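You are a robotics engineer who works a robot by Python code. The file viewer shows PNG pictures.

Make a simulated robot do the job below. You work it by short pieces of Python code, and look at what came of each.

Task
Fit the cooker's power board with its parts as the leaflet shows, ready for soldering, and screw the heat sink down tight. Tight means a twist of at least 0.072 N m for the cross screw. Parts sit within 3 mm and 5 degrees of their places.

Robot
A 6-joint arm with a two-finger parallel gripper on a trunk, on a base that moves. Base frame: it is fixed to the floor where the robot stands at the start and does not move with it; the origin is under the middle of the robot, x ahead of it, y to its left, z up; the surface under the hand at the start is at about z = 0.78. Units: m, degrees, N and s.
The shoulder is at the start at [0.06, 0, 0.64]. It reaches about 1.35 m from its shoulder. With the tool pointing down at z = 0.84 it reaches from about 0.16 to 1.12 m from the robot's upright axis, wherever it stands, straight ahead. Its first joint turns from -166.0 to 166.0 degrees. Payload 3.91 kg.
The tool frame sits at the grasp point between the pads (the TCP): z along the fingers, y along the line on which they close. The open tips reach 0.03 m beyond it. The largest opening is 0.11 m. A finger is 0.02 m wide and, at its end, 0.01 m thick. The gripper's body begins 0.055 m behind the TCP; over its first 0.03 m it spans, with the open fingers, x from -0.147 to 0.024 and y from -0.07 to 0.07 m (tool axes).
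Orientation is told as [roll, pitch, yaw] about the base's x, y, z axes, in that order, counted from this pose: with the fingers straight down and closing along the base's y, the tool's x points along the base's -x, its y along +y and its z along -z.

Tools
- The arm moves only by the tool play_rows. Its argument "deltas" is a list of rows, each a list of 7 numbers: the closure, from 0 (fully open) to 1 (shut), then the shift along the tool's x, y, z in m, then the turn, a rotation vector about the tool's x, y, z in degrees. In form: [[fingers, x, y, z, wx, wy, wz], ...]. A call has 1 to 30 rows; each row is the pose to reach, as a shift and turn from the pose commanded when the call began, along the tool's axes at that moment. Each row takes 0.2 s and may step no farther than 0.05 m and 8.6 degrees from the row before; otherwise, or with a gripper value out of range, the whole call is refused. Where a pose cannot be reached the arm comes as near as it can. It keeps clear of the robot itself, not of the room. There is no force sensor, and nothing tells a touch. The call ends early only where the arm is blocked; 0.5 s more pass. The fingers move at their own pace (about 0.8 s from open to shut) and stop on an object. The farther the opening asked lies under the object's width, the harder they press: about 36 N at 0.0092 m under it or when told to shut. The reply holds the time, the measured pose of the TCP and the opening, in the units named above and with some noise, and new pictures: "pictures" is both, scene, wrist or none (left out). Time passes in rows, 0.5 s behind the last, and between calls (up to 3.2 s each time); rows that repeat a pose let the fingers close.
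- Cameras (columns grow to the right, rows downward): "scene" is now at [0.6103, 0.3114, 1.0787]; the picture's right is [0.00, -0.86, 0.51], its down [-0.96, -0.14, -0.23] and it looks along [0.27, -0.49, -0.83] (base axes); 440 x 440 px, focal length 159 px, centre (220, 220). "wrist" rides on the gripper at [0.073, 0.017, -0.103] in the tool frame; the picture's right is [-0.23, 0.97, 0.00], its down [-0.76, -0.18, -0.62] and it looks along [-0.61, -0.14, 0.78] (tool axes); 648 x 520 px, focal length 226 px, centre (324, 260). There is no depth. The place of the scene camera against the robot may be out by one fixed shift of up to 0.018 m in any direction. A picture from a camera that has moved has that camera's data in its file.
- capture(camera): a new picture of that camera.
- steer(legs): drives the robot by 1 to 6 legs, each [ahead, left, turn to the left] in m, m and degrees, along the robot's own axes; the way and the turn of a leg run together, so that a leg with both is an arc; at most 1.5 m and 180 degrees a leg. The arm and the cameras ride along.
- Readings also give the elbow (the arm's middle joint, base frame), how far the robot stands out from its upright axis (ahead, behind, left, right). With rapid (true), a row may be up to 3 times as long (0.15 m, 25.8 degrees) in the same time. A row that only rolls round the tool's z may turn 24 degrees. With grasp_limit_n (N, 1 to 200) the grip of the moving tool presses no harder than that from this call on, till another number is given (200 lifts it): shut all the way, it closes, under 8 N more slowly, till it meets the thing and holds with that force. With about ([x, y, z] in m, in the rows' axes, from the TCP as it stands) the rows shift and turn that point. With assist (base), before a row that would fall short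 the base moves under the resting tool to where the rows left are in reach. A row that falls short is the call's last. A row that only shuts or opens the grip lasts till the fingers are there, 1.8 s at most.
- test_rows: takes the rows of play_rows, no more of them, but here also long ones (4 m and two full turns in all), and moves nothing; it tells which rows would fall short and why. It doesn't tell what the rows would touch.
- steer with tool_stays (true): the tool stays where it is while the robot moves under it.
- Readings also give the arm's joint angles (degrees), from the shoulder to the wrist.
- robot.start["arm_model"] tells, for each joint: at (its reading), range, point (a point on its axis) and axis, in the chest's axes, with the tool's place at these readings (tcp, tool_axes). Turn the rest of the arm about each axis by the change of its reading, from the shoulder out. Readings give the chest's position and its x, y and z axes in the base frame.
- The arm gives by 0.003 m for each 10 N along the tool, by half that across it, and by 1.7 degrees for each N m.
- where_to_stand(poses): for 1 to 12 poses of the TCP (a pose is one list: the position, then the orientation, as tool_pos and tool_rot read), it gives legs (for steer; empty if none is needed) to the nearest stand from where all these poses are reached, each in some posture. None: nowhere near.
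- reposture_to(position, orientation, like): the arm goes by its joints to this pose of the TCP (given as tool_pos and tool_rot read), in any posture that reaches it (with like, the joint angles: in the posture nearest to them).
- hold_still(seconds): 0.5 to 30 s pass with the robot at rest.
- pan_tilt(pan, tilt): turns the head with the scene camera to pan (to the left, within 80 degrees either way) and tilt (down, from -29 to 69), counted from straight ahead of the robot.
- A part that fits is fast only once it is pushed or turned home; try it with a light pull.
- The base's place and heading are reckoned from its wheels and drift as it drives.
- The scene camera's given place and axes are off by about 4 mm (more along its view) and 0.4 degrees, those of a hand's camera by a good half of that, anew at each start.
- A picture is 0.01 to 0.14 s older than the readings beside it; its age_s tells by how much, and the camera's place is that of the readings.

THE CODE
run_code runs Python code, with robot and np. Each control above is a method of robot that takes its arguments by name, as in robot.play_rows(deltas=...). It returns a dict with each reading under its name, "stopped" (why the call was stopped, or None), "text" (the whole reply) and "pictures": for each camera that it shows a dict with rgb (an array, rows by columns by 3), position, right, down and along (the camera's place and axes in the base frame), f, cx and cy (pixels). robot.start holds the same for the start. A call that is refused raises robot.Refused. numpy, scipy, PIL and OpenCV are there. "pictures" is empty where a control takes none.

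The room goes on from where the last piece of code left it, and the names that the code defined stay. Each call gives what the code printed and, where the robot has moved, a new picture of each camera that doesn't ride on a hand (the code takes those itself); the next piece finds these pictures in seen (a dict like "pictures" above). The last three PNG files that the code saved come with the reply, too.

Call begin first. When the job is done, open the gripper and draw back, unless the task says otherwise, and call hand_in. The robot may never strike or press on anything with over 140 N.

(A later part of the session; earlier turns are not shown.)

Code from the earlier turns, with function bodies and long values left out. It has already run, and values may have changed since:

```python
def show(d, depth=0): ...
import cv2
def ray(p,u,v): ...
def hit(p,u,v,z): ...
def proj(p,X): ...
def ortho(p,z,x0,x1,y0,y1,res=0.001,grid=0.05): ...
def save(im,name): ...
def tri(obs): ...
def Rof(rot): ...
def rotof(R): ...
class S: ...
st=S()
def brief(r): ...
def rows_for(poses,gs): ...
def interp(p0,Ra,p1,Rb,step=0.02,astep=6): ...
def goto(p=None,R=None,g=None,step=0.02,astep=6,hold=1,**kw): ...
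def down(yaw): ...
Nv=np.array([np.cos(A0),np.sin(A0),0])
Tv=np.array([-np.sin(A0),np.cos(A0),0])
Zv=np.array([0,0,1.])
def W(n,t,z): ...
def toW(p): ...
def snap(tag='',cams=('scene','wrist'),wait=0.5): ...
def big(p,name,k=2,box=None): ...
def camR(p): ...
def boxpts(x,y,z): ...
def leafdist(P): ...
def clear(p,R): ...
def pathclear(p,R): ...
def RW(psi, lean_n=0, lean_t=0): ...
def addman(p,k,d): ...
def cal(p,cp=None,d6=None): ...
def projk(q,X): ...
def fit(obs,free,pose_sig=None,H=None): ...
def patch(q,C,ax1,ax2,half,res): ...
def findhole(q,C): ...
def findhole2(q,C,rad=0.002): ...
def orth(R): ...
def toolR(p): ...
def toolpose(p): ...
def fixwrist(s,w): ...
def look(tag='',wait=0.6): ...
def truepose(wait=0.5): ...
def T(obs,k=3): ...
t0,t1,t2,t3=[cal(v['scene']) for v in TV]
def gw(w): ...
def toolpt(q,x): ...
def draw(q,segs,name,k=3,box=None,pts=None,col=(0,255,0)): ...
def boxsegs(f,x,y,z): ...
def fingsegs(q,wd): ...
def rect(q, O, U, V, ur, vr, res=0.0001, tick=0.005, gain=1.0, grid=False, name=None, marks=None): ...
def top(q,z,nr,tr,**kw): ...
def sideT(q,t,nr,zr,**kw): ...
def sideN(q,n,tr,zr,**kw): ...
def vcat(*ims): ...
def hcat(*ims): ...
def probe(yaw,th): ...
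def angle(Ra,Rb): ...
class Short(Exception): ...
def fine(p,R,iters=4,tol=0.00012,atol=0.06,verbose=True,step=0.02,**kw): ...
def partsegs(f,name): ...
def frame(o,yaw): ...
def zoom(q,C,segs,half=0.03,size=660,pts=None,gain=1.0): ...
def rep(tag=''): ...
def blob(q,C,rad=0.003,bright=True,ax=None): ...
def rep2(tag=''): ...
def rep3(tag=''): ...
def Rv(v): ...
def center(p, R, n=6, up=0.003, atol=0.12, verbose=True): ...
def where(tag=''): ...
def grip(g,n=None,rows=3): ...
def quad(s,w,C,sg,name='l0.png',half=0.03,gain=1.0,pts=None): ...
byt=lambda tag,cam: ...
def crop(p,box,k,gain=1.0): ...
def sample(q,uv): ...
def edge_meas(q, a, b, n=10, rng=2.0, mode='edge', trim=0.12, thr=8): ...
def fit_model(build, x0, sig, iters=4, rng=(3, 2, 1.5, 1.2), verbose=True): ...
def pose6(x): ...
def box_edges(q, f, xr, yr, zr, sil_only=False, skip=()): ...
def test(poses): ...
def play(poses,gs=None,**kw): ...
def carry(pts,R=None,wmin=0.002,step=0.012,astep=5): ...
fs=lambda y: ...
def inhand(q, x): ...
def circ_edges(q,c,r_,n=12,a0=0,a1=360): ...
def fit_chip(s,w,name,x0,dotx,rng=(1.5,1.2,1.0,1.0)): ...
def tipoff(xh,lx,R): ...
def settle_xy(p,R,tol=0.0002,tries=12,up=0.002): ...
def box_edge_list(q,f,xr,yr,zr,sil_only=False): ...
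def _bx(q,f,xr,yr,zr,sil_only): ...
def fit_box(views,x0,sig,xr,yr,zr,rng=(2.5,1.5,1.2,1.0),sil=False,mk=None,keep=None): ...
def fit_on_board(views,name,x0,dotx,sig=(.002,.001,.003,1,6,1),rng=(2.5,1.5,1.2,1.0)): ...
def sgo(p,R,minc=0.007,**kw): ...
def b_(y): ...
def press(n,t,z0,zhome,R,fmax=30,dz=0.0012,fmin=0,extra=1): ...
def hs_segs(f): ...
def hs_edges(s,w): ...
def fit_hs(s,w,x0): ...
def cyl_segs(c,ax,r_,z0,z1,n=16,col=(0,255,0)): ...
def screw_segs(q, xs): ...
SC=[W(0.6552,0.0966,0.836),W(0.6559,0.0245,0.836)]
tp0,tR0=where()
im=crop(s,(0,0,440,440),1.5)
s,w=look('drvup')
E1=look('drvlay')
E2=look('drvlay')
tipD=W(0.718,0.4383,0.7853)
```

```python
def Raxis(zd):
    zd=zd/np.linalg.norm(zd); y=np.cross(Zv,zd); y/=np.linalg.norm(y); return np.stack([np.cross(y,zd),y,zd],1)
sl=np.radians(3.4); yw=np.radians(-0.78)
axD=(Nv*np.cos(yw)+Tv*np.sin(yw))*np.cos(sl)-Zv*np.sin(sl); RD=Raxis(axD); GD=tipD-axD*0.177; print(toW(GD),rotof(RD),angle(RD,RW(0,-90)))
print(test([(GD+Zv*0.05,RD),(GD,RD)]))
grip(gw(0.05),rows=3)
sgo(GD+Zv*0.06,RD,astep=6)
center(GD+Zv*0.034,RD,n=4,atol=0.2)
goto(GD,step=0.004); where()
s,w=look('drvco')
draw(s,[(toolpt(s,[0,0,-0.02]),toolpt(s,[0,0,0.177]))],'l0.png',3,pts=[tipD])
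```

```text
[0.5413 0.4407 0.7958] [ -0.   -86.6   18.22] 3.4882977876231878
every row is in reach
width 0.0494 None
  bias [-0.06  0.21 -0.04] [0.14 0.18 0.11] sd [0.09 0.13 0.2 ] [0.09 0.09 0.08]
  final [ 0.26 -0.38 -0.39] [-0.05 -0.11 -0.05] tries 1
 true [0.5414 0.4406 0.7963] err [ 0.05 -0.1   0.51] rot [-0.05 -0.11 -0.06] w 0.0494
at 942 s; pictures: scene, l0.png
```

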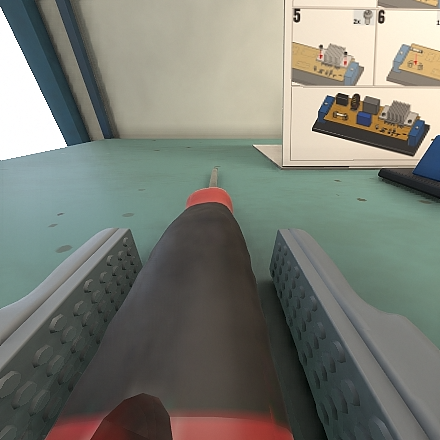

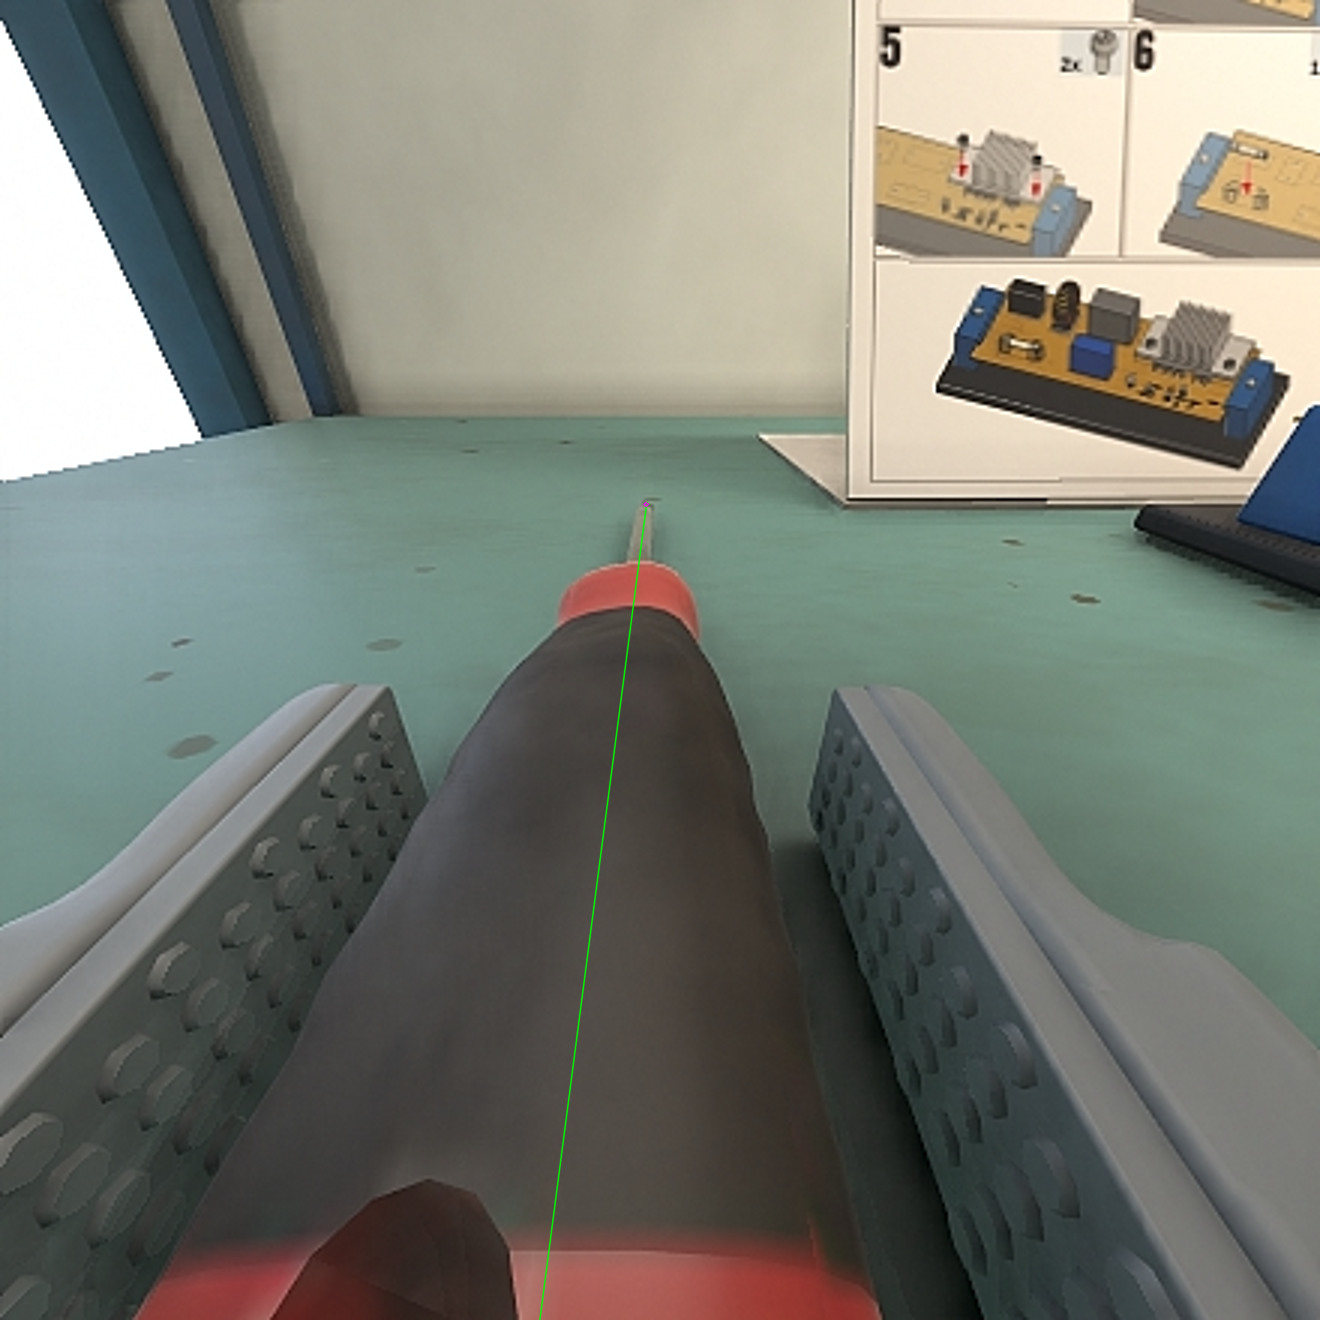

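```python
grip(1.0,40,rows=6); DRV_SIDE=truepose()
s0_,w0_=look('drvco2')
carry([(GD+Zv*0.02,RD)],wmin=0.025,step=0.004)
s1_,w1_=look('drvco3')
carry([(W(0.55,0.44,0.87),RD),(W(0.56,0.44,0.93),RW(0,-60)),(W(0.57,0.44,0.99),RW(0,-30)),(W(0.60,0.44,1.0),RW(0))],wmin=0.025,step=0.015)
s,w=look('drvvert')
seg=lambda q:[(toolpt(q,[0,0,0.07]),toolpt(q,[0,0,0.177]))]
C=toolpt(s,[0,0,0.15])
save(vcat(hcat(zoom(s,C,seg(s),0.045),zoom(w,C,seg(s),0.045)),hcat(zoom(s,C,[],0.045),zoom(w,C,[],0.045))),'l0.png')
save(hcat(crop(s0_,(0,0,440,440),1.5),crop(s1_,(0,0,440,440),1.5)),'l1.png')
```

```text
width 0.033 None
 at [0.541 0.441 0.815] w 0.0329
 at [0.551 0.441 0.869] w 0.0329
 at [0.56  0.44  0.931] w 0.0329
 at [0.569 0.439 0.99 ] w 0.0329
 at [0.6   0.439 1.001] w 0.0329
at 955 s; pictures: scene, l0.png, l1.png
```

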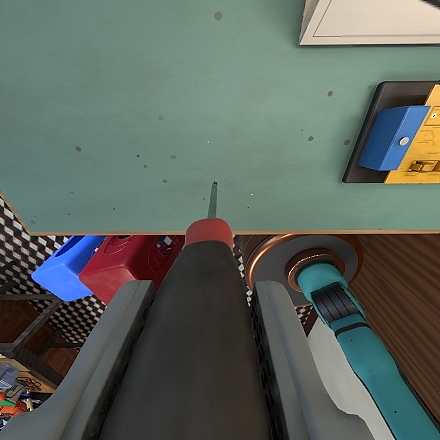

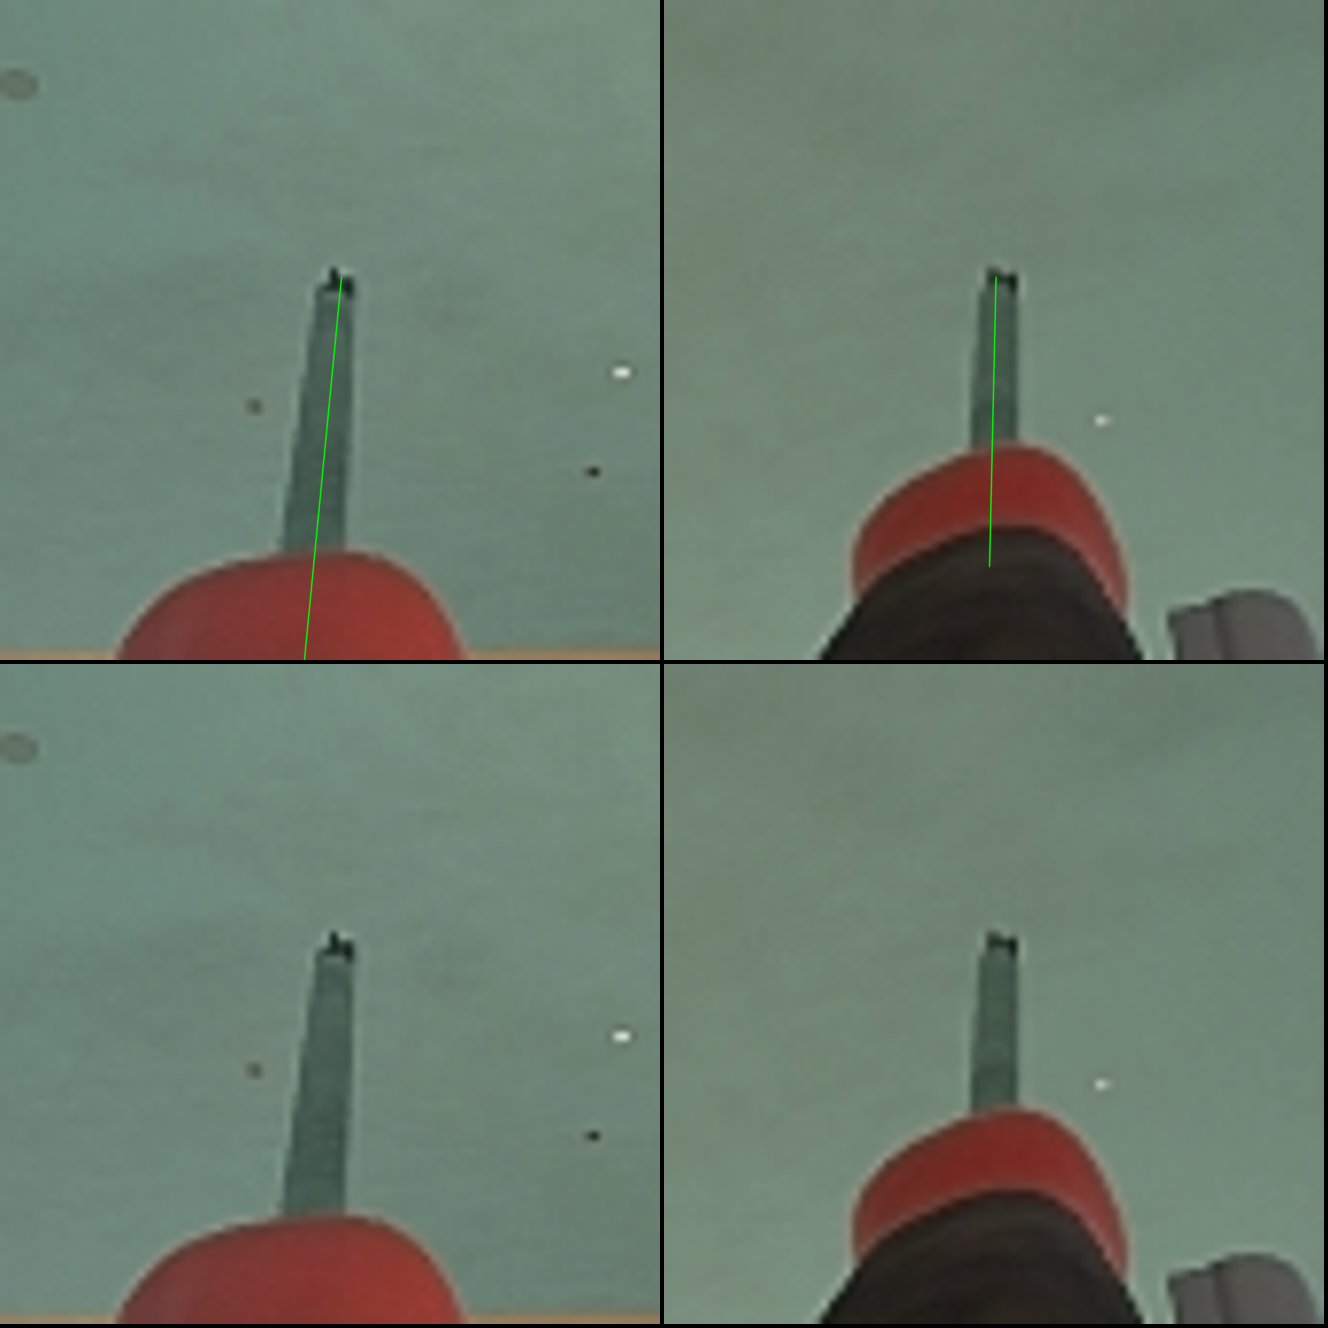

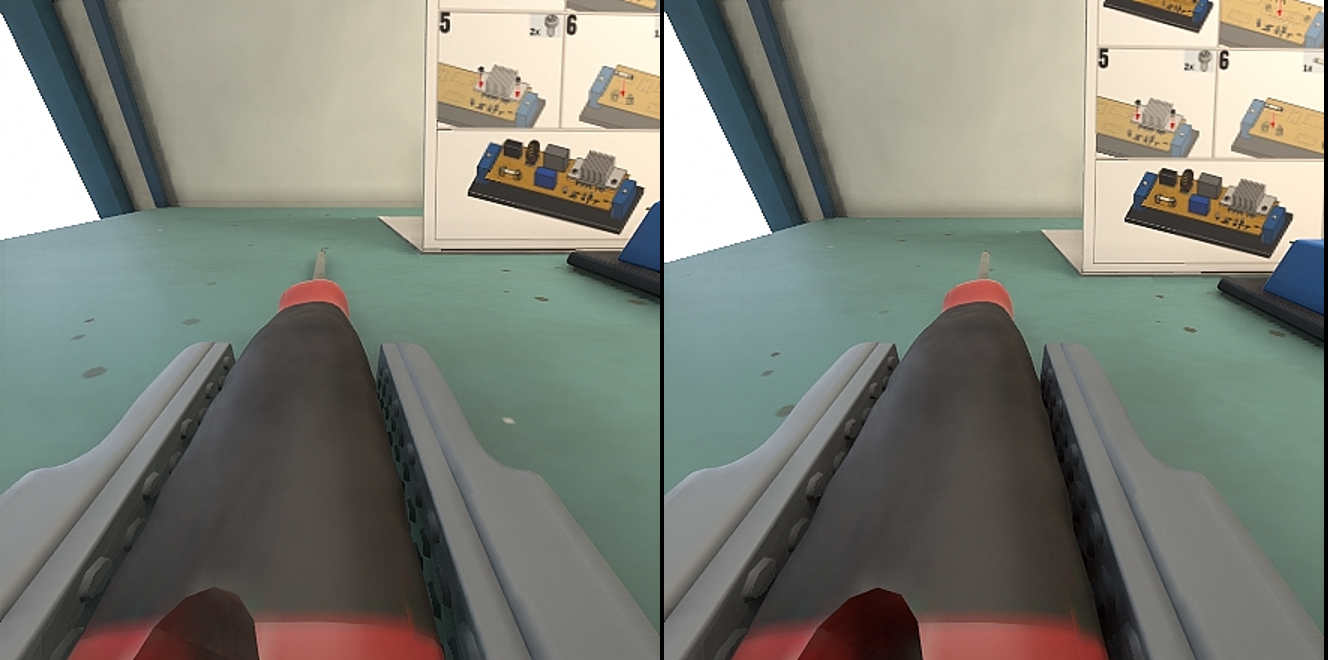

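```python
def side_views(pans=((35,30),(-35,30),(0,-10))):
    s,w=look('sv'); out=[s,w]
    for pn,tl in pans:
        robot.pan_tilt(pan=pn,tilt=tl); robot.hold_still(seconds=0.6)
        p=dict(robot.capture(camera='scene')['pictures']['scene']); p['cam']='scene'; q=cal(p); q['tp'],q['tR']=s['tp'],s['tR']; out.append(q)
    robot.pan_tilt(pan=0,tilt=30); robot.hold_still(seconds=0.6)
    return out
SVW=side_views()
tp,tR=truepose(); print((tp-SVW[0]['tp'])*1000,angle(tR,SVW[0]['tR']))
def shaft_edges(q,a,b,r_):
    ax=(b-a)/np.linalg.norm(b-a); nn=np.cross(ax,a-q['position']); nn/=np.linalg.norm(nn)
    return [(q,a+sg_*r_*nn,b+sg_*r_*nn,'edge') for sg_ in (1,-1)]
def fit_shaft(views,x0):
    # x: axis (x,y) at tool z=0.177 and at z=0.0, radius
    def b_(x):
        out=[]
        for q in views:
            P=lambda z:toolpt(q,[x[2]+(x[0]-x[2])*z/0.177,x[3]+(x[1]-x[3])*z/0.177,z])
            out+=shaft_edges(q,P(0.105),P(0.133),x[4])+shaft_edges(q,P(0.133),P(0.16),x[4])
        return out
    x=fit_model(b_,x0,[.002,.002,.001,.001,.0003],rng=(2,1.5,1.2,1)); print('shaft',(x*1000).round(2)); return x
xd=fit_shaft(SVW,[0,0.0004,0,0,0.003])
def drv_segs(q,x,L=0.177):
    P=lambda z:toolpt(q,[x[2]+(x[0]-x[2])*z/0.177,x[3]+(x[1]-x[3])*z/0.177,z])
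    return [(a,b) for _,a,b,_ in shaft_edges(q,P(0.09),P(L-0.0154),x[4])]+[(P(L-0.003),P(L),(255,0,0))]
C=toolpt(s,[0,0,0.165])
save(vcat(hcat(*[zoom(q,C,drv_segs(q,xd),0.025,440) for q in SVW[2:]]),hcat(*[zoom(q,C,[],0.025,440) for q in SVW[2:]])),'l0.png')
```

```text
[ 0.0137  0.0019 -0.0307] 0.03409107810367449
fit n 152 med px 0.1
shaft [ 0.14  0.51 -0.16 -0.19  2.97]
at 964 s; pictures: scene, l0.png
```

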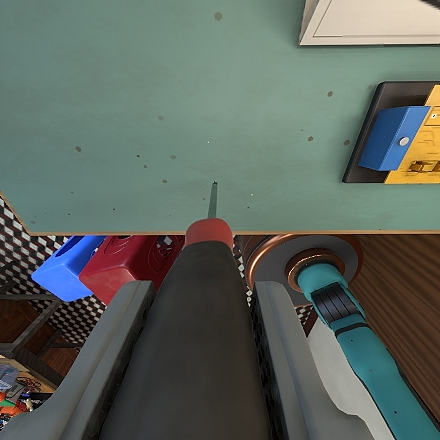

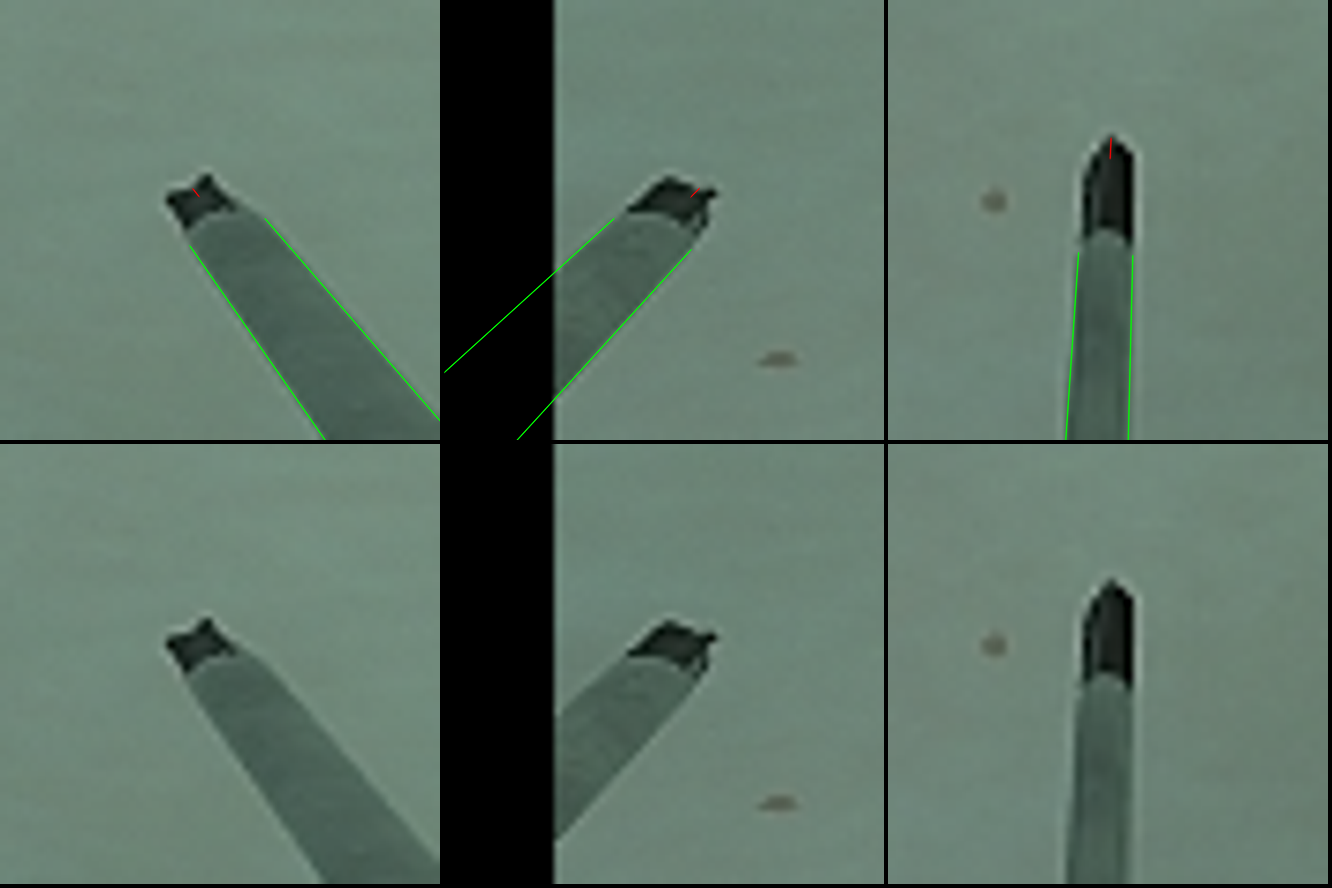

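```python
TIP=np.array([0.00014,0.00051,0.177])
def dpose(S,zt,psi):
    R=RW(psi); return (np.array([S[0],S[1],zt])-R@TIP,R)
def tipnow(wait=0.5):
    tp,tR=truepose(wait); return tp+tR@TIP,tp,tR
def psi_of(R): return (np.degrees(np.arctan2(-R[1,0],-R[0,0]))-19+180)%360-180
def center_tip(S,zt,psi,n=6):
    p,R=dpose(S,zt,psi); center(p,R,n=n,atol=0.12)
    X,_,_=tipnow(); print('  tip err',(toW(X-np.array([S[0],S[1],zt]))*1000).round(2))
carry([(W(0.60,0.42,1.06),RW(0)),(W(0.62,0.25,1.06),RW(90)),(W(0.6552,0.0966,1.06),RW(90))],wmin=0.025,step=0.02,astep=8)
S=SC[0]
center_tip(S,0.842,90)
s,w=look('tipabove'); C=S+Zv*0.004
im=hcat(zoom(s,C,drv_segs(s,xd),0.02),zoom(w,C,drv_segs(w,xd),0.02))
def down_to(S,psi,z0,fmax,dz=0.0012,zmin=0.826):
    z=z0
    while z>zmin:
        z-=dz; play([dpose(S,z,psi)]*2,tol=(0.03,3)); X,tp,tR=tipnow(); F=(X[2]-z)/0.0003
        print('cmd %.4f tip z %.4f off %s F %.0f'%(z,X[2],(toW(X-S)[:2]*1000).round(2),F))
        if F>fmax: break
    return z,X
z,X=down_to(S,90,0.838,3.5)
s,w=look('tipin')
save(vcat(im,hcat(zoom(s,C,[],0.02),zoom(w,C,[],0.02))),'l0.png')
```

```text
at [0.599 0.421 1.06 ] w 0.0329
 at [0.619 0.249 1.061] w 0.0329
 at [0.655 0.096 1.059] w 0.0329
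  bias [-0.62 -0.55  0.64] [ 0.02 -0.04  0.04] sd [0.32 0.2  0.28] [0.14 0.14 0.04]
  final [ 0.33 -0.11  0.05] [ 0.05 -0.07  0.07] tries 6
  tip err [0.53 0.05 0.05]
cmd 0.8368 tip z 0.8370 off [-0.12  0.06] F 1
cmd 0.8356 tip z 0.8356 off [0.45 0.19] F -0
cmd 0.8344 tip z 0.8344 off [0.98 0.5 ] F -0
cmd 0.8332 tip z 0.8332 off [-0.16  0.01] F -0
cmd 0.8320 tip z 0.8330 off [-0.1   0.01] F 3
cmd 0.8308 tip z 0.8331 off [-0.14 -0.03] F 8
at 999 s; pictures: scene, l0.png
```

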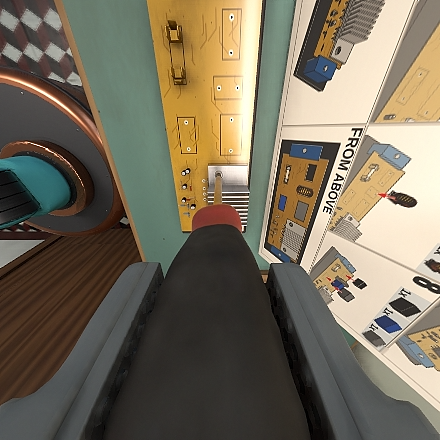

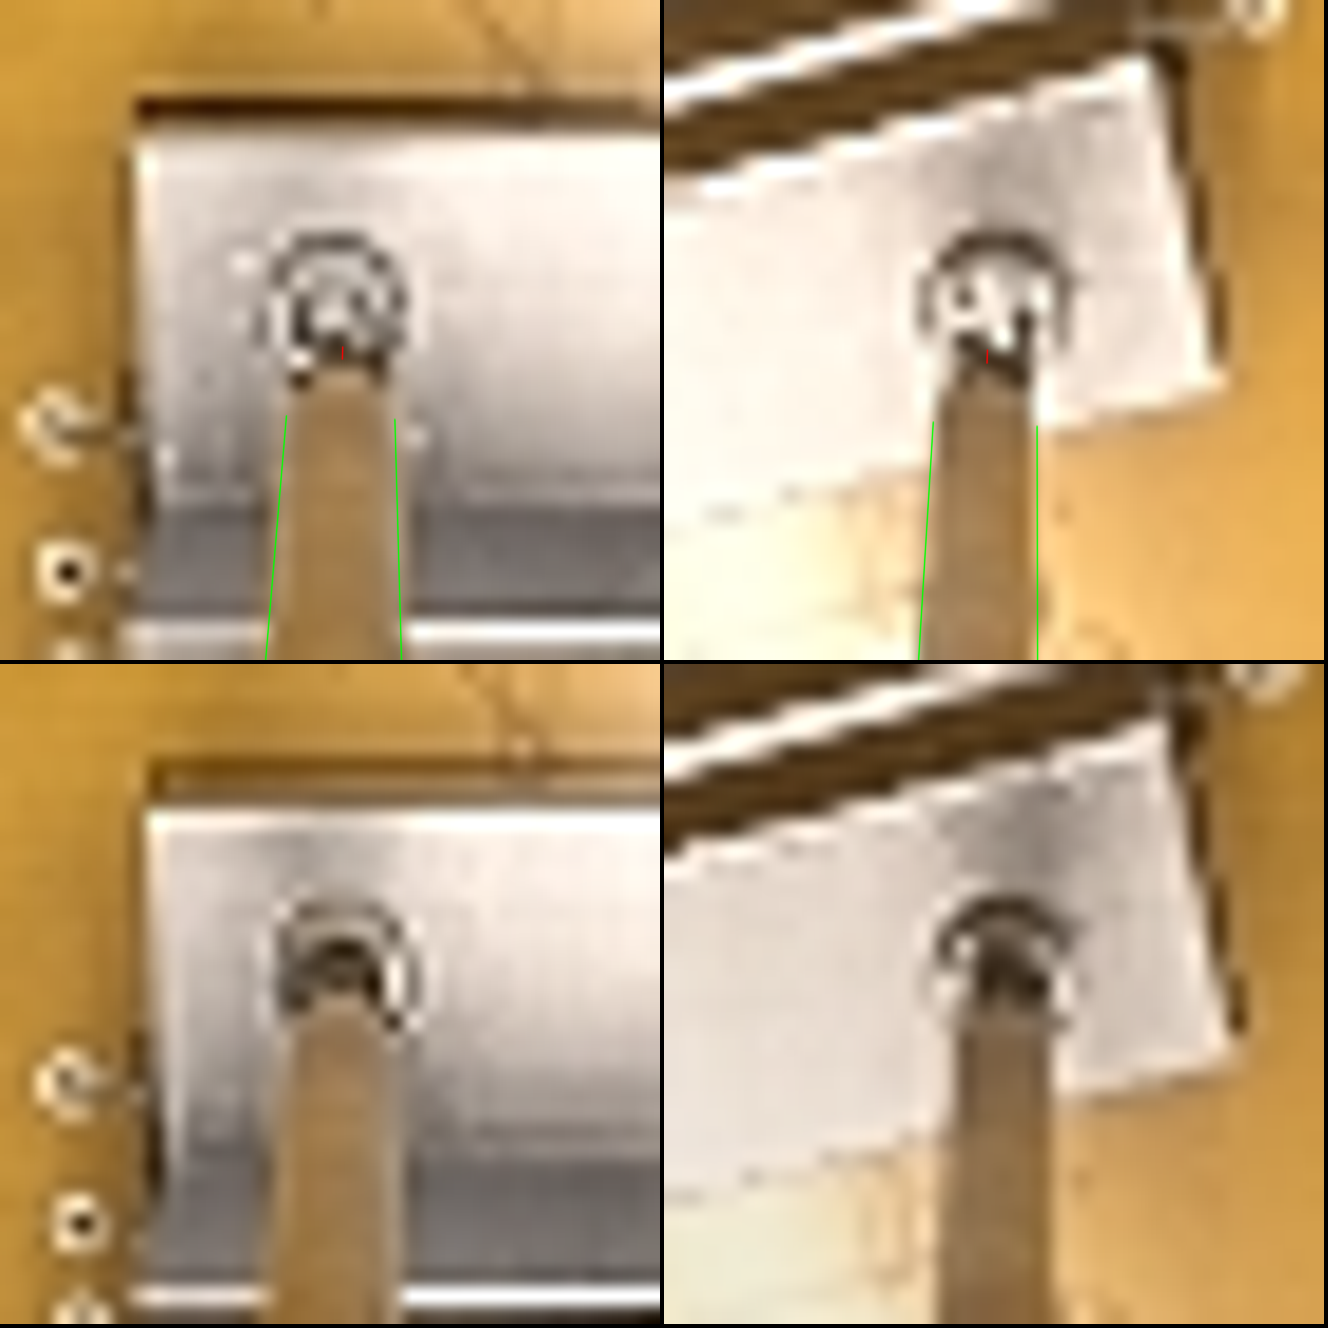

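```python
TL=[]
def turn(S,psi0,psi1,zc,chunk=15,push=0.0018,stop_tau=None,rowdeg=7.5,verbose=True):
    psi=psi0; out=[]
    while abs(psi-psi1)>1e-6:
        nx=psi+np.clip(psi1-psi,-chunk,chunk); k=int(np.ceil(abs(nx-psi)/rowdeg))
        play([dpose(S,zc,psi+(nx-psi)*j/k) for j in range(1,k+1)]+[dpose(S,zc,nx)],tol=(0.03,4)); psi=nx
        X,tp,tR=tipnow(); F=(X[2]-zc)/0.0003; lag=(psi_of(tR)-psi+180)%360-180
        rec=(psi,X[2],F,lag,*(toW(X-S)[:2]*1000),st.last['width']); out.append(rec); TL.append(rec)
        if verbose: print('psi %6.1f tip z %.5f F %4.1f lag %5.2f off %5.2f %5.2f w %.4f'%rec)
        if stop_tau is not None and lag>stop_tau: print('lag stop'); break
        if np.hypot(rec[4],rec[5])>2.0: print('tip off'); break
        zc=min(zc,X[2]-push)
    return psi,zc,out
psi,zc,o=turn(S,90,-135,0.8313,stop_tau=0.45)
s,w=look('turn1'); save(hcat(zoom(s,C,[],0.02),zoom(w,C,[],0.02)),'l0.png')
```

```text
psi   75.0 tip z 0.83213 F  2.8 lag -0.21 off  0.03 -0.12 w 0.0329
psi   60.0 tip z 0.83208 F  5.9 lag -0.07 off -0.02 -0.13 w 0.0329
psi   45.0 tip z 0.83201 F  5.7 lag  0.02 off  0.03 -0.14 w 0.0329
psi   30.0 tip z 0.83198 F  5.9 lag -0.12 off  0.01 -0.07 w 0.0329
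psi   15.0 tip z 0.83194 F  5.9 lag  0.03 off  0.05 -0.04 w 0.0329
psi    0.0 tip z 0.83198 F  6.1 lag -0.20 off  0.31 -0.10 w 0.0329
psi  -15.0 tip z 0.83191 F  5.9 lag -0.00 off  0.29 -0.12 w 0.0329
psi  -30.0 tip z 0.83185 F  5.8 lag -0.14 off  0.24 -0.22 w 0.0329
psi  -45.0 tip z 0.83188 F  6.1 lag -0.06 off  0.15 -0.24 w 0.0329
psi  -60.0 tip z 0.83175 F  5.7 lag -0.20 off  0.29 -0.15 w 0.0329
psi  -75.0 tip z 0.83177 F  6.0 lag -0.07 off  0.25 -0.21 w 0.0329
psi  -90.0 tip z 0.83177 F  6.1 lag  0.01 off  0.26 -0.27 w 0.0329
psi -105.0 tip z 0.83175 F  6.0 lag -0.07 off  0.25 -0.28 w 0.0329
psi -120.0 tip z 0.83168 F  5.7 lag  0.02 off  0.15 -0.33 w 0.0329
psi -135.0 tip z 0.83165 F  5.9 lag -0.19 off  0.16 -0.32 w 0.0329
at 1022 s; pictures: scene, l0.png
```

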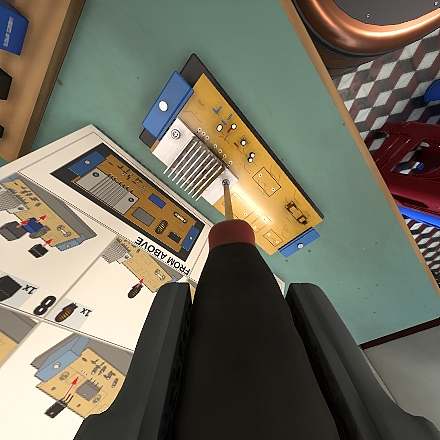

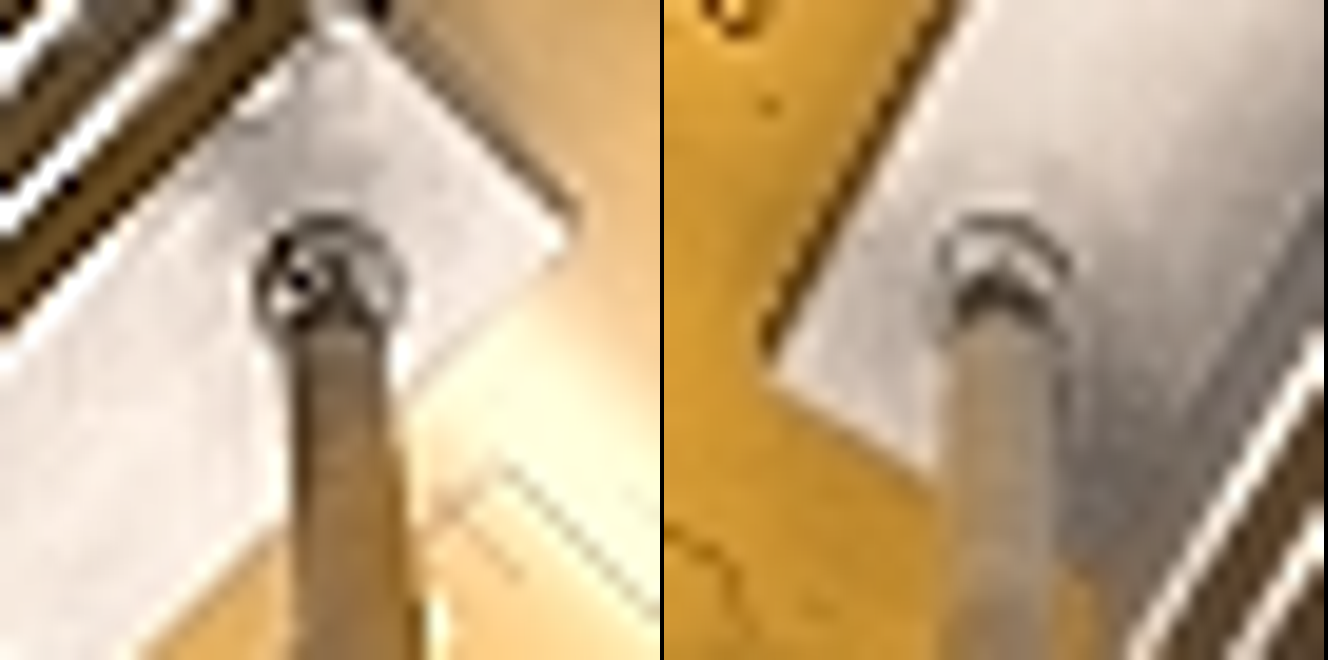

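```python
def rewind(S,psi,psi_new,ztip,up=0.008):
    zu=ztip+up
    play([dpose(S,ztip+0.001,psi),dpose(S,ztip+0.004,psi),dpose(S,zu,psi),dpose(S,zu,psi)],tol=(0.03,4))
    k=int(np.ceil(abs(psi_new-psi)/8)); play([dpose(S,zu,psi+(psi_new-psi)*j/k) for j in range(1,k+1)]+[dpose(S,zu,psi_new)])
    X,tp,tR=tipnow(); print('rewound: off',(toW(X-np.array([S[0],S[1],zu]))*1000).round(2))
    return seat(S,psi_new,ztip)
def seat(S,psi,ztip):
    play([dpose(S,z_,psi) for z_ in (ztip+0.005,ztip+0.003,ztip+0.0015,ztip,ztip-0.0015,ztip-0.0015)],tol=(0.03,4))
    X,tp,tR=tipnow(); print('seated: tip z %.5f (was %.5f) off %s'%(X[2],ztip,(toW(X-S)[:2]*1000).round(2)))
    assert X[2]<ztip+0.0016 and np.linalg.norm((X-S)[:2])<0.0012,'not seated'
    return ztip-0.0018
for k in range(2):
    zc=rewind(S,psi,137,o[-1][1])
    psi,zc,o=turn(S,137,-135,zc,chunk=34,stop_tau=0.4)
```

```text
rewound: off [ 0.55 -0.8  -0.29]
seated: tip z 0.83166 (was 0.83165) off [-0.17 -0.34]
psi  103.0 tip z 0.83155 F  5.7 lag -0.15 off -0.34 -0.13 w 0.0329
psi   69.0 tip z 0.83152 F  5.9 lag -0.12 off -0.30  0.06 w 0.0329
psi   35.0 tip z 0.83144 F  5.7 lag -0.09 off -0.13  0.21 w 0.0329
psi    1.0 tip z 0.83135 F  5.7 lag -0.08 off -0.01  0.19 w 0.0329
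psi  -33.0 tip z 0.83123 F  5.6 lag -0.08 off  0.22  0.07 w 0.0329
psi  -67.0 tip z 0.83121 F  5.9 lag -0.10 off  0.31 -0.04 w 0.0329
psi -101.0 tip z 0.83113 F  5.7 lag -0.18 off  0.28 -0.27 w 0.0329
psi -135.0 tip z 0.83107 F  5.8 lag  0.24 off  0.19 -0.37 w 0.0329
rewound: off [ 0.81 -0.21 -0.38]
seated: tip z 0.83103 (was 0.83107) off [-0.15 -0.32]
psi  103.0 tip z 0.83093 F  5.5 lag -0.12 off -0.31 -0.16 w 0.0329
psi   69.0 tip z 0.83091 F  5.9 lag -0.17 off -0.37  0.05 w 0.0329
psi   35.0 tip z 0.83086 F  5.9 lag  0.04 off -0.18  0.20 w 0.0329
psi    1.0 tip z 0.83076 F  5.6 lag  0.00 off  0.09  0.21 w 0.0329
psi  -33.0 tip z 0.83063 F  5.6 lag -0.05 off  0.31  0.04 w 0.0329
psi  -67.0 tip z 0.83059 F  5.9 lag -0.11 off  0.39 -0.11 w 0.0329
psi -101.0 tip z 0.83056 F  5.9 lag -0.22 off  0.30 -0.37 w 0.0329
psi -135.0 tip z 0.83042 F  5.5 lag -0.05 off  0.19 -0.45 w 0.0329
at 1077 s; pictures: scene
```

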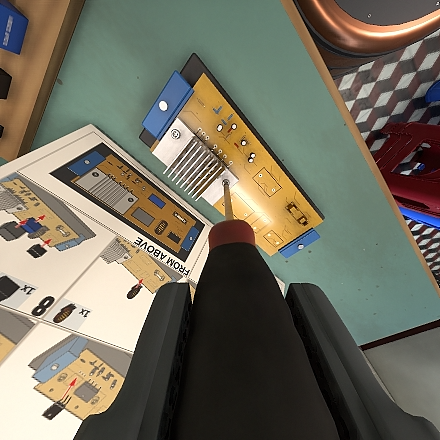

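```python
TIP=np.array([0.00018,0.00022,0.177])
def yaw_now(n=2):
    st.last=robot.hold_still(seconds=0.5)
    return np.mean([psi_of(toolpose(robot.capture(camera='scene')['pictures']['scene'])[1]) for i in range(n)])
def lift_test(S,psi,ztip):
    y0=yaw_now()
    play([dpose(S,ztip+0.001,psi),dpose(S,ztip+0.004,psi),dpose(S,ztip+0.007,psi),dpose(S,ztip+0.007,psi)],tol=(0.03,4))
    y1=yaw_now(); tau=(y0-y1)/1.7
    print('yaw engaged %.3f free %.3f -> twist %.3f N m'%(y0,y1,tau)); return tau
s,w=look('free'); w_ref=w
big(w,'l0.png',5,(230,130,420,330))
tau=lift_test(S,psi,o[-1][1])
zc=rewind(S,psi,137,o[-1][1])
psi,zc,o=turn(S,137,-135,zc,chunk=17,stop_tau=0.3)
```

```text
yaw engaged -135.051 free -135.041 -> twist -0.006 N m
rewound: off [ 0.63 -1.09  0.2 ]
seated: tip z 0.83039 (was 0.83042) off [ 0.04 -0.22]
psi  120.0 tip z 0.83044 F  6.1 lag  0.13 off -0.02 -0.25 w 0.0329
psi  103.0 tip z 0.83036 F  5.8 lag  0.12 off -0.07 -0.20 w 0.0329
psi   86.0 tip z 0.83028 F  5.7 lag  0.11 off -0.17 -0.13 w 0.0329
psi   69.0 tip z 0.83027 F  6.0 lag  0.13 off -0.17 -0.06 w 0.0329
psi   52.0 tip z 0.83029 F  6.0 lag  0.11 off -0.09 -0.02 w 0.0329
psi   35.0 tip z 0.83018 F  5.7 lag  0.15 off -0.07 -0.02 w 0.0329
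psi   18.0 tip z 0.83018 F  6.0 lag  0.16 off  0.02 -0.01 w 0.0329
psi    1.0 tip z 0.83012 F  5.8 lag  0.17 off  0.04  0.04 w 0.0329
psi  -16.0 tip z 0.83009 F  5.9 lag  0.19 off  0.14 -0.02 w 0.0329
psi  -33.0 tip z 0.83007 F  5.9 lag -0.11 off  0.16 -0.02 w 0.0329
psi  -50.0 tip z 0.83002 F  5.8 lag  0.20 off  0.18 -0.08 w 0.0329
psi  -67.0 tip z 0.83000 F  5.9 lag -0.16 off  0.16 -0.14 w 0.0329
psi  -84.0 tip z 0.82998 F  6.0 lag  0.10 off  0.16 -0.23 w 0.0329
psi -101.0 tip z 0.82990 F  5.7 lag -0.04 off  0.15 -0.19 w 0.0329
psi -118.0 tip z 0.82989 F  5.9 lag  0.00 off  0.11 -0.27 w 0.0329
psi -135.0 tip z 0.82986 F  5.9 lag  0.00 off  0.08 -0.30 w 0.0329
at 1115 s; pictures: scene, l0.png
```

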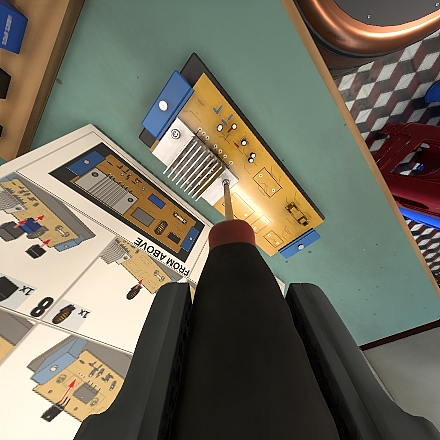

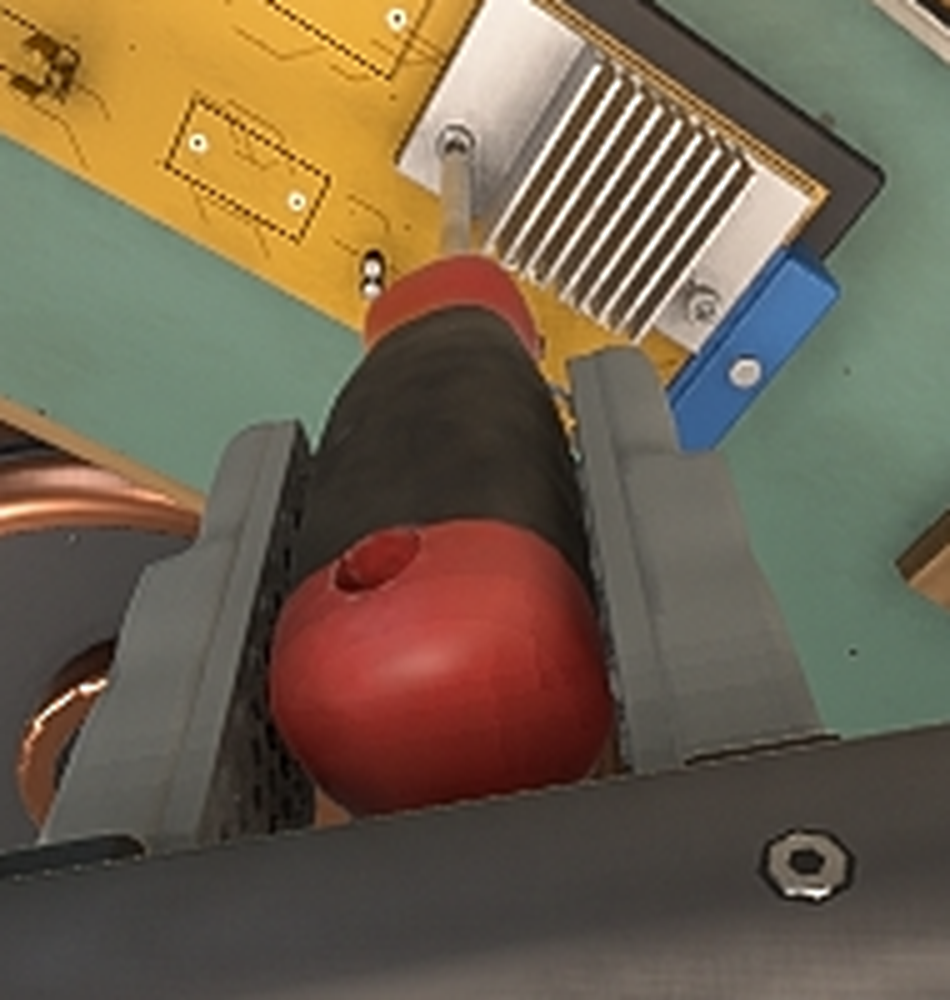

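```python
def red(p): 
    g=p['rgb'][225:260,285:325,0].astype(np.float32); g=cv2.GaussianBlur(g,(0,0),0.7)-cv2.GaussianBlur(g,(0,0),4); return g
REF=red(w_ref); MASK=np.zeros_like(REF,np.uint8); cv2.ellipse(MASK,(20,17),(13,10),-25,0,360,255,-1)
def hole_shift():
    p=robot.capture(camera='wrist')['pictures']['wrist']; M=np.eye(2,3,dtype=np.float32)
    try: cc,M=cv2.findTransformECC(REF,red(p),M,cv2.MOTION_TRANSLATION,(3,60,1e-5),MASK,1)
    except Exception: return np.array([np.nan,np.nan])
    return M[:,2].astype(float)
def creep(S,psi,psi1,zc,step=5,push=0.0018,lagstop=0.27,hs0=None):
    out=[]; zmin=9; hs0=hole_shift() if hs0 is None else hs0
    while psi>psi1+1e-6:
        psi=max(psi1,psi-step); play([dpose(S,zc,psi)]*2,tol=(0.03,5))
        X,tp,tR=tipnow(); F=(X[2]-zc)/0.0003; lag=(psi_of(tR)-psi+180)%360-180; hs=hole_shift()
        rec=(psi,X[2],F,lag,*(toW(X-S)[:2]*1000),st.last['width'],*hs); out.append(rec); TL.append(rec)
        print('psi %6.1f tip z %.5f F %4.1f lag %5.2f off %5.2f %5.2f w %.4f hole %5.2f %5.2f'%rec)
        zmin=min(zmin,X[2])
        if lag>lagstop or X[2]>zmin+0.00015 or abs(hs[0]-np.median([r_[7] for r_ in out[-5:]]))>0.35: print('stop'); break
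        zc=min(zc,X[2]-push)
    return psi,zc,out
zc=rewind(S,psi,137,o[-1][1])
psi,zc,o=creep(S,137,-135,zc)
```

```text
rewound: off [0.02 0.15 0.32]
seated: tip z 0.82982 (was 0.82986) off [-0.04 -0.24]
psi  132.0 tip z 0.82986 F  6.0 lag -0.05 off -0.07 -0.21 w 0.0328 hole  0.11 -0.50
psi  127.0 tip z 0.82977 F  5.7 lag  0.05 off -0.08 -0.13 w 0.0328 hole  0.15 -0.42
psi  122.0 tip z 0.82982 F  6.2 lag  0.14 off -0.20 -0.16 w 0.0328 hole  0.11 -0.38
psi  117.0 tip z 0.82977 F  6.0 lag  0.25 off -0.19 -0.15 w 0.0328 hole  0.08 -0.27
psi  112.0 tip z 0.82977 F  6.0 lag -0.07 off -0.12 -0.07 w 0.0328 hole  0.00 -0.12
psi  107.0 tip z 0.82974 F  5.9 lag -0.04 off -0.12 -0.05 w 0.0328 hole -0.04 -0.08
psi  102.0 tip z 0.82971 F  5.9 lag  0.05 off -0.23 -0.05 w 0.0328 hole -0.04 -0.03
psi   97.0 tip z 0.82979 F  6.3 lag  0.15 off -0.21 -0.06 w 0.0328 hole -0.02  0.01
psi   92.0 tip z 0.82975 F  6.2 lag  0.26 off -0.09  0.03 w 0.0328 hole -0.05  0.00
psi   87.0 tip z 0.82968 F  5.9 lag  0.31 off -0.18  0.01 w 0.0328 hole -0.06  0.04
stop
at 1138 s; pictures: scene
```

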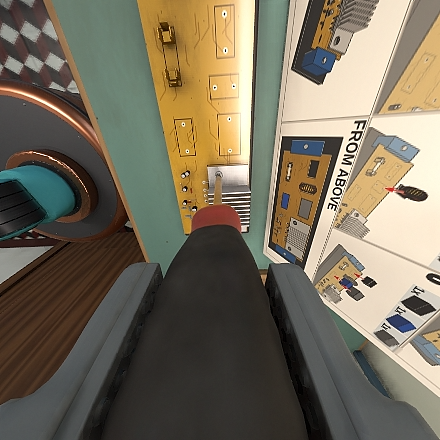

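```python
tau=lift_test(S,psi,o[-1][1]); print(hole_shift())
```

```text
yaw engaged 87.303 free 86.801 -> twist 0.295 N m
[-0.0059  0.0338]
at 1140 s; pictures: scene
```

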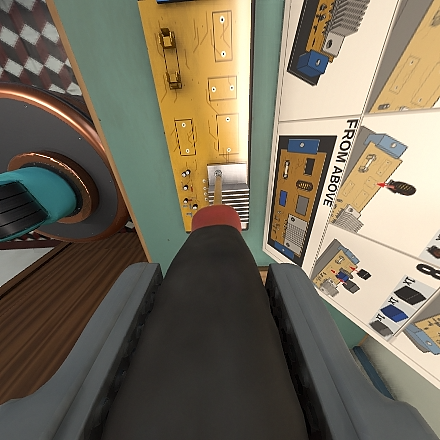

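```python
zt=o[-1][1]
def probe_twist(S,psi_seat,psi_to,zt):
    play([dpose(S,zt+0.007,psi_seat)]*2); zc=seat(S,psi_seat,zt)
    k=int(np.ceil(abs(psi_to-psi_seat)/1.5))
    play([dpose(S,zc,psi_seat+(psi_to-psi_seat)*j/k) for j in range(1,k+1)]+[dpose(S,zc,psi_to)]*2,tol=(0.03,5))
    X,tp,tR=tipnow(); print('to',psi_to,'tip z %.5f'%X[2],end=' ')
    return lift_test(S,psi_to,zt)
for a_ in (89,88,87): probe_twist(S,92,a_,zt)
```

```text
seated: tip z 0.82977 (was 0.82968) off [ 0.07 -0.03]
to 89 tip z 0.82974 yaw engaged 89.016 free 88.975 -> twist 0.025 N m
seated: tip z 0.82973 (was 0.82968) off [-0.1  -0.06]
to 88 tip z 0.82975 yaw engaged 87.863 free 87.847 -> twist 0.010 N m
seated: tip z 0.82975 (was 0.82968) off [-0.1  0.1]
to 87 tip z 0.82973 yaw engaged 86.879 free 86.864 -> twist 0.009 N m
at 1159 s; pictures: scene
```

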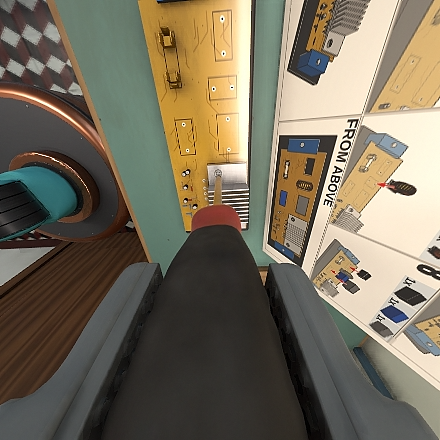

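```python
play([dpose(S,zt+0.007,89)]*2); zc=seat(S,89,zt)
psi,zc,o=creep(S,89,-135,zc,lagstop=0.36)
```

```text
seated: tip z 0.82969 (was 0.82968) off [-0.08  0.17]
psi   84.0 tip z 0.82972 F  6.2 lag -0.08 off  0.03  0.15 w 0.0328 hole  0.02  0.08
psi   79.0 tip z 0.82968 F  6.0 lag -0.03 off  0.06  0.10 w 0.0328 hole  0.04  0.07
psi   74.0 tip z 0.82967 F  6.0 lag  0.04 off  0.08  0.14 w 0.0328 hole  0.02  0.04
psi   69.0 tip z 0.82961 F  5.8 lag  0.09 off  0.11  0.15 w 0.0328 hole  0.12 -0.02
psi   64.0 tip z 0.82964 F  6.1 lag  0.13 off  0.12  0.18 w 0.0328 hole  0.14 -0.03
psi   59.0 tip z 0.82961 F  6.0 lag  0.18 off  0.17  0.20 w 0.0328 hole  0.18 -0.01
psi   54.0 tip z 0.82960 F  6.0 lag -0.16 off  0.18  0.16 w 0.0328 hole  0.25 -0.05
psi   49.0 tip z 0.82965 F  6.2 lag -0.13 off  0.27  0.31 w 0.0328 hole  0.32 -0.07
psi   44.0 tip z 0.82965 F  6.2 lag -0.08 off  0.28  0.28 w 0.0328 hole  0.37 -0.08
psi   39.0 tip z 0.82956 F  5.9 lag -0.04 off  0.35  0.28 w 0.0328 hole  0.33 -0.05
psi   34.0 tip z 0.82960 F  6.1 lag -0.00 off  0.33  0.19 w 0.0328 hole  0.32 -0.05
psi   29.0 tip z 0.82961 F  6.2 lag -0.09 off  0.38  0.24 w 0.0328 hole  0.31 -0.02
psi   24.0 tip z 0.82955 F  6.0 lag -0.05 off  0.38  0.18 w 0.0328 hole  0.31  0.00
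psi   19.0 tip z 0.82955 F  6.0 lag -0.03 off  0.48  0.10 w 0.0328 hole  0.23  0.08
psi   14.0 tip z 0.82958 F  6.1 lag  0.00 off  0.44  0.10 w 0.0328 hole  0.21  0.09
psi    9.0 tip z 0.82958 F  6.1 lag -0.06 off  0.48  0.06 w 0.0328 hole  0.16  0.11
psi    4.0 tip z 0.82956 F  6.0 lag -0.04 off  0.44 -0.02 w 0.0328 hole  0.17  0.06
psi   -1.0 tip z 0.82951 F  5.9 lag -0.15 off  0.45  0.03 w 0.0328 hole  0.25  0.03
psi   -6.0 tip z 0.82950 F  6.0 lag -0.00 off  0.39  0.02 w 0.0328 hole  0.24 -0.04
psi  -11.0 tip z 0.82945 F  5.8 lag  0.02 off  0.40 -0.03 w 0.0328 hole  0.26 -0.12
psi  -16.0 tip z 0.82950 F  6.1 lag  0.03 off  0.44 -0.09 w 0.0328 hole  0.27 -0.13
psi  -21.0 tip z 0.82942 F  5.9 lag  0.07 off  0.45 -0.08 w 0.0328 hole  0.30 -0.22
psi  -26.0 tip z 0.82942 F  6.0 lag  0.00 off  0.46 -0.10 w 0.0328 hole  0.29 -0.25
psi  -31.0 tip z 0.82941 F  6.0 lag  0.02 off  0.41 -0.12 w 0.0328 hole  0.30 -0.24
psi  -36.0 tip z 0.82942 F  6.0 lag -0.07 off  0.39 -0.17 w 0.0328 hole  0.29 -0.13
psi  -41.0 tip z 0.82945 F  6.1 lag -0.04 off  0.37 -0.10 w 0.0328 hole  0.25 -0.08
psi  -46.0 tip z 0.82936 F  5.9 lag -0.00 off  0.38 -0.12 w 0.0328 hole  0.36 -0.11
psi  -51.0 tip z 0.82936 F  6.0 lag -0.07 off  0.37 -0.19 w 0.0328 hole  0.33 -0.03
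psi  -56.0 tip z 0.82942 F  6.2 lag -0.04 off  0.36 -0.23 w 0.0328 hole  0.31  0.01
psi  -61.0 tip z 0.82936 F  6.0 lag -0.04 off  0.37 -0.23 w 0.0328 hole  0.30  0.03
psi  -66.0 tip z 0.82939 F  6.1 lag  0.01 off  0.35 -0.18 w 0.0328 hole  0.36  0.04
psi  -71.0 tip z 0.82930 F  5.8 lag  0.05 off  0.35 -0.23 w 0.0328 hole  0.28  0.09
psi  -76.0 tip z 0.82936 F  6.2 lag  0.06 off  0.39 -0.26 w 0.0328 hole  0.32  0.09
psi  -81.0 tip z 0.82930 F  6.0 lag  0.08 off  0.33 -0.21 w 0.0328 hole  0.42 -0.00
psi  -86.0 tip z 0.82929 F  6.0 lag  0.09 off  0.35 -0.20 w 0.0328 hole  0.44 -0.10
psi  -91.0 tip z 0.82927 F  5.9 lag  0.13 off  0.33 -0.27 w 0.0328 hole  0.50 -0.21
psi  -96.0 tip z 0.82927 F  6.0 lag -0.19 off  0.29 -0.24 w 0.0328 hole  0.52 -0.19
psi -101.0 tip z 0.82924 F  5.9 lag -0.05 off  0.32 -0.18 w 0.0328 hole  0.45 -0.11
psi -106.0 tip z 0.82922 F  5.9 lag -0.03 off  0.32 -0.25 w 0.0328 hole  0.39 -0.01
psi -111.0 tip z 0.82922 F  6.0 lag  0.03 off  0.32 -0.27 w 0.0328 hole  0.37  0.01
psi -116.0 tip z 0.82929 F  6.2 lag  0.07 off  0.37 -0.26 w 0.0328 hole  0.35 -0.00
psi -121.0 tip z 0.82927 F  6.2 lag  0.00 off  0.33 -0.34 w 0.0328 hole  0.35 -0.05
psi -126.0 tip z 0.82917 F  5.9 lag  0.03 off  0.27 -0.29 w 0.0328 hole  0.35 -0.06
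psi -131.0 tip z 0.82925 F  6.3 lag -0.10 off  0.30 -0.34 w 0.0328 hole  0.36 -0.09
psi -135.0 tip z 0.82925 F  6.2 lag  0.01 off  0.33 -0.32 w 0.0328 hole  0.36 -0.15
at 1212 s; pictures: scene
```

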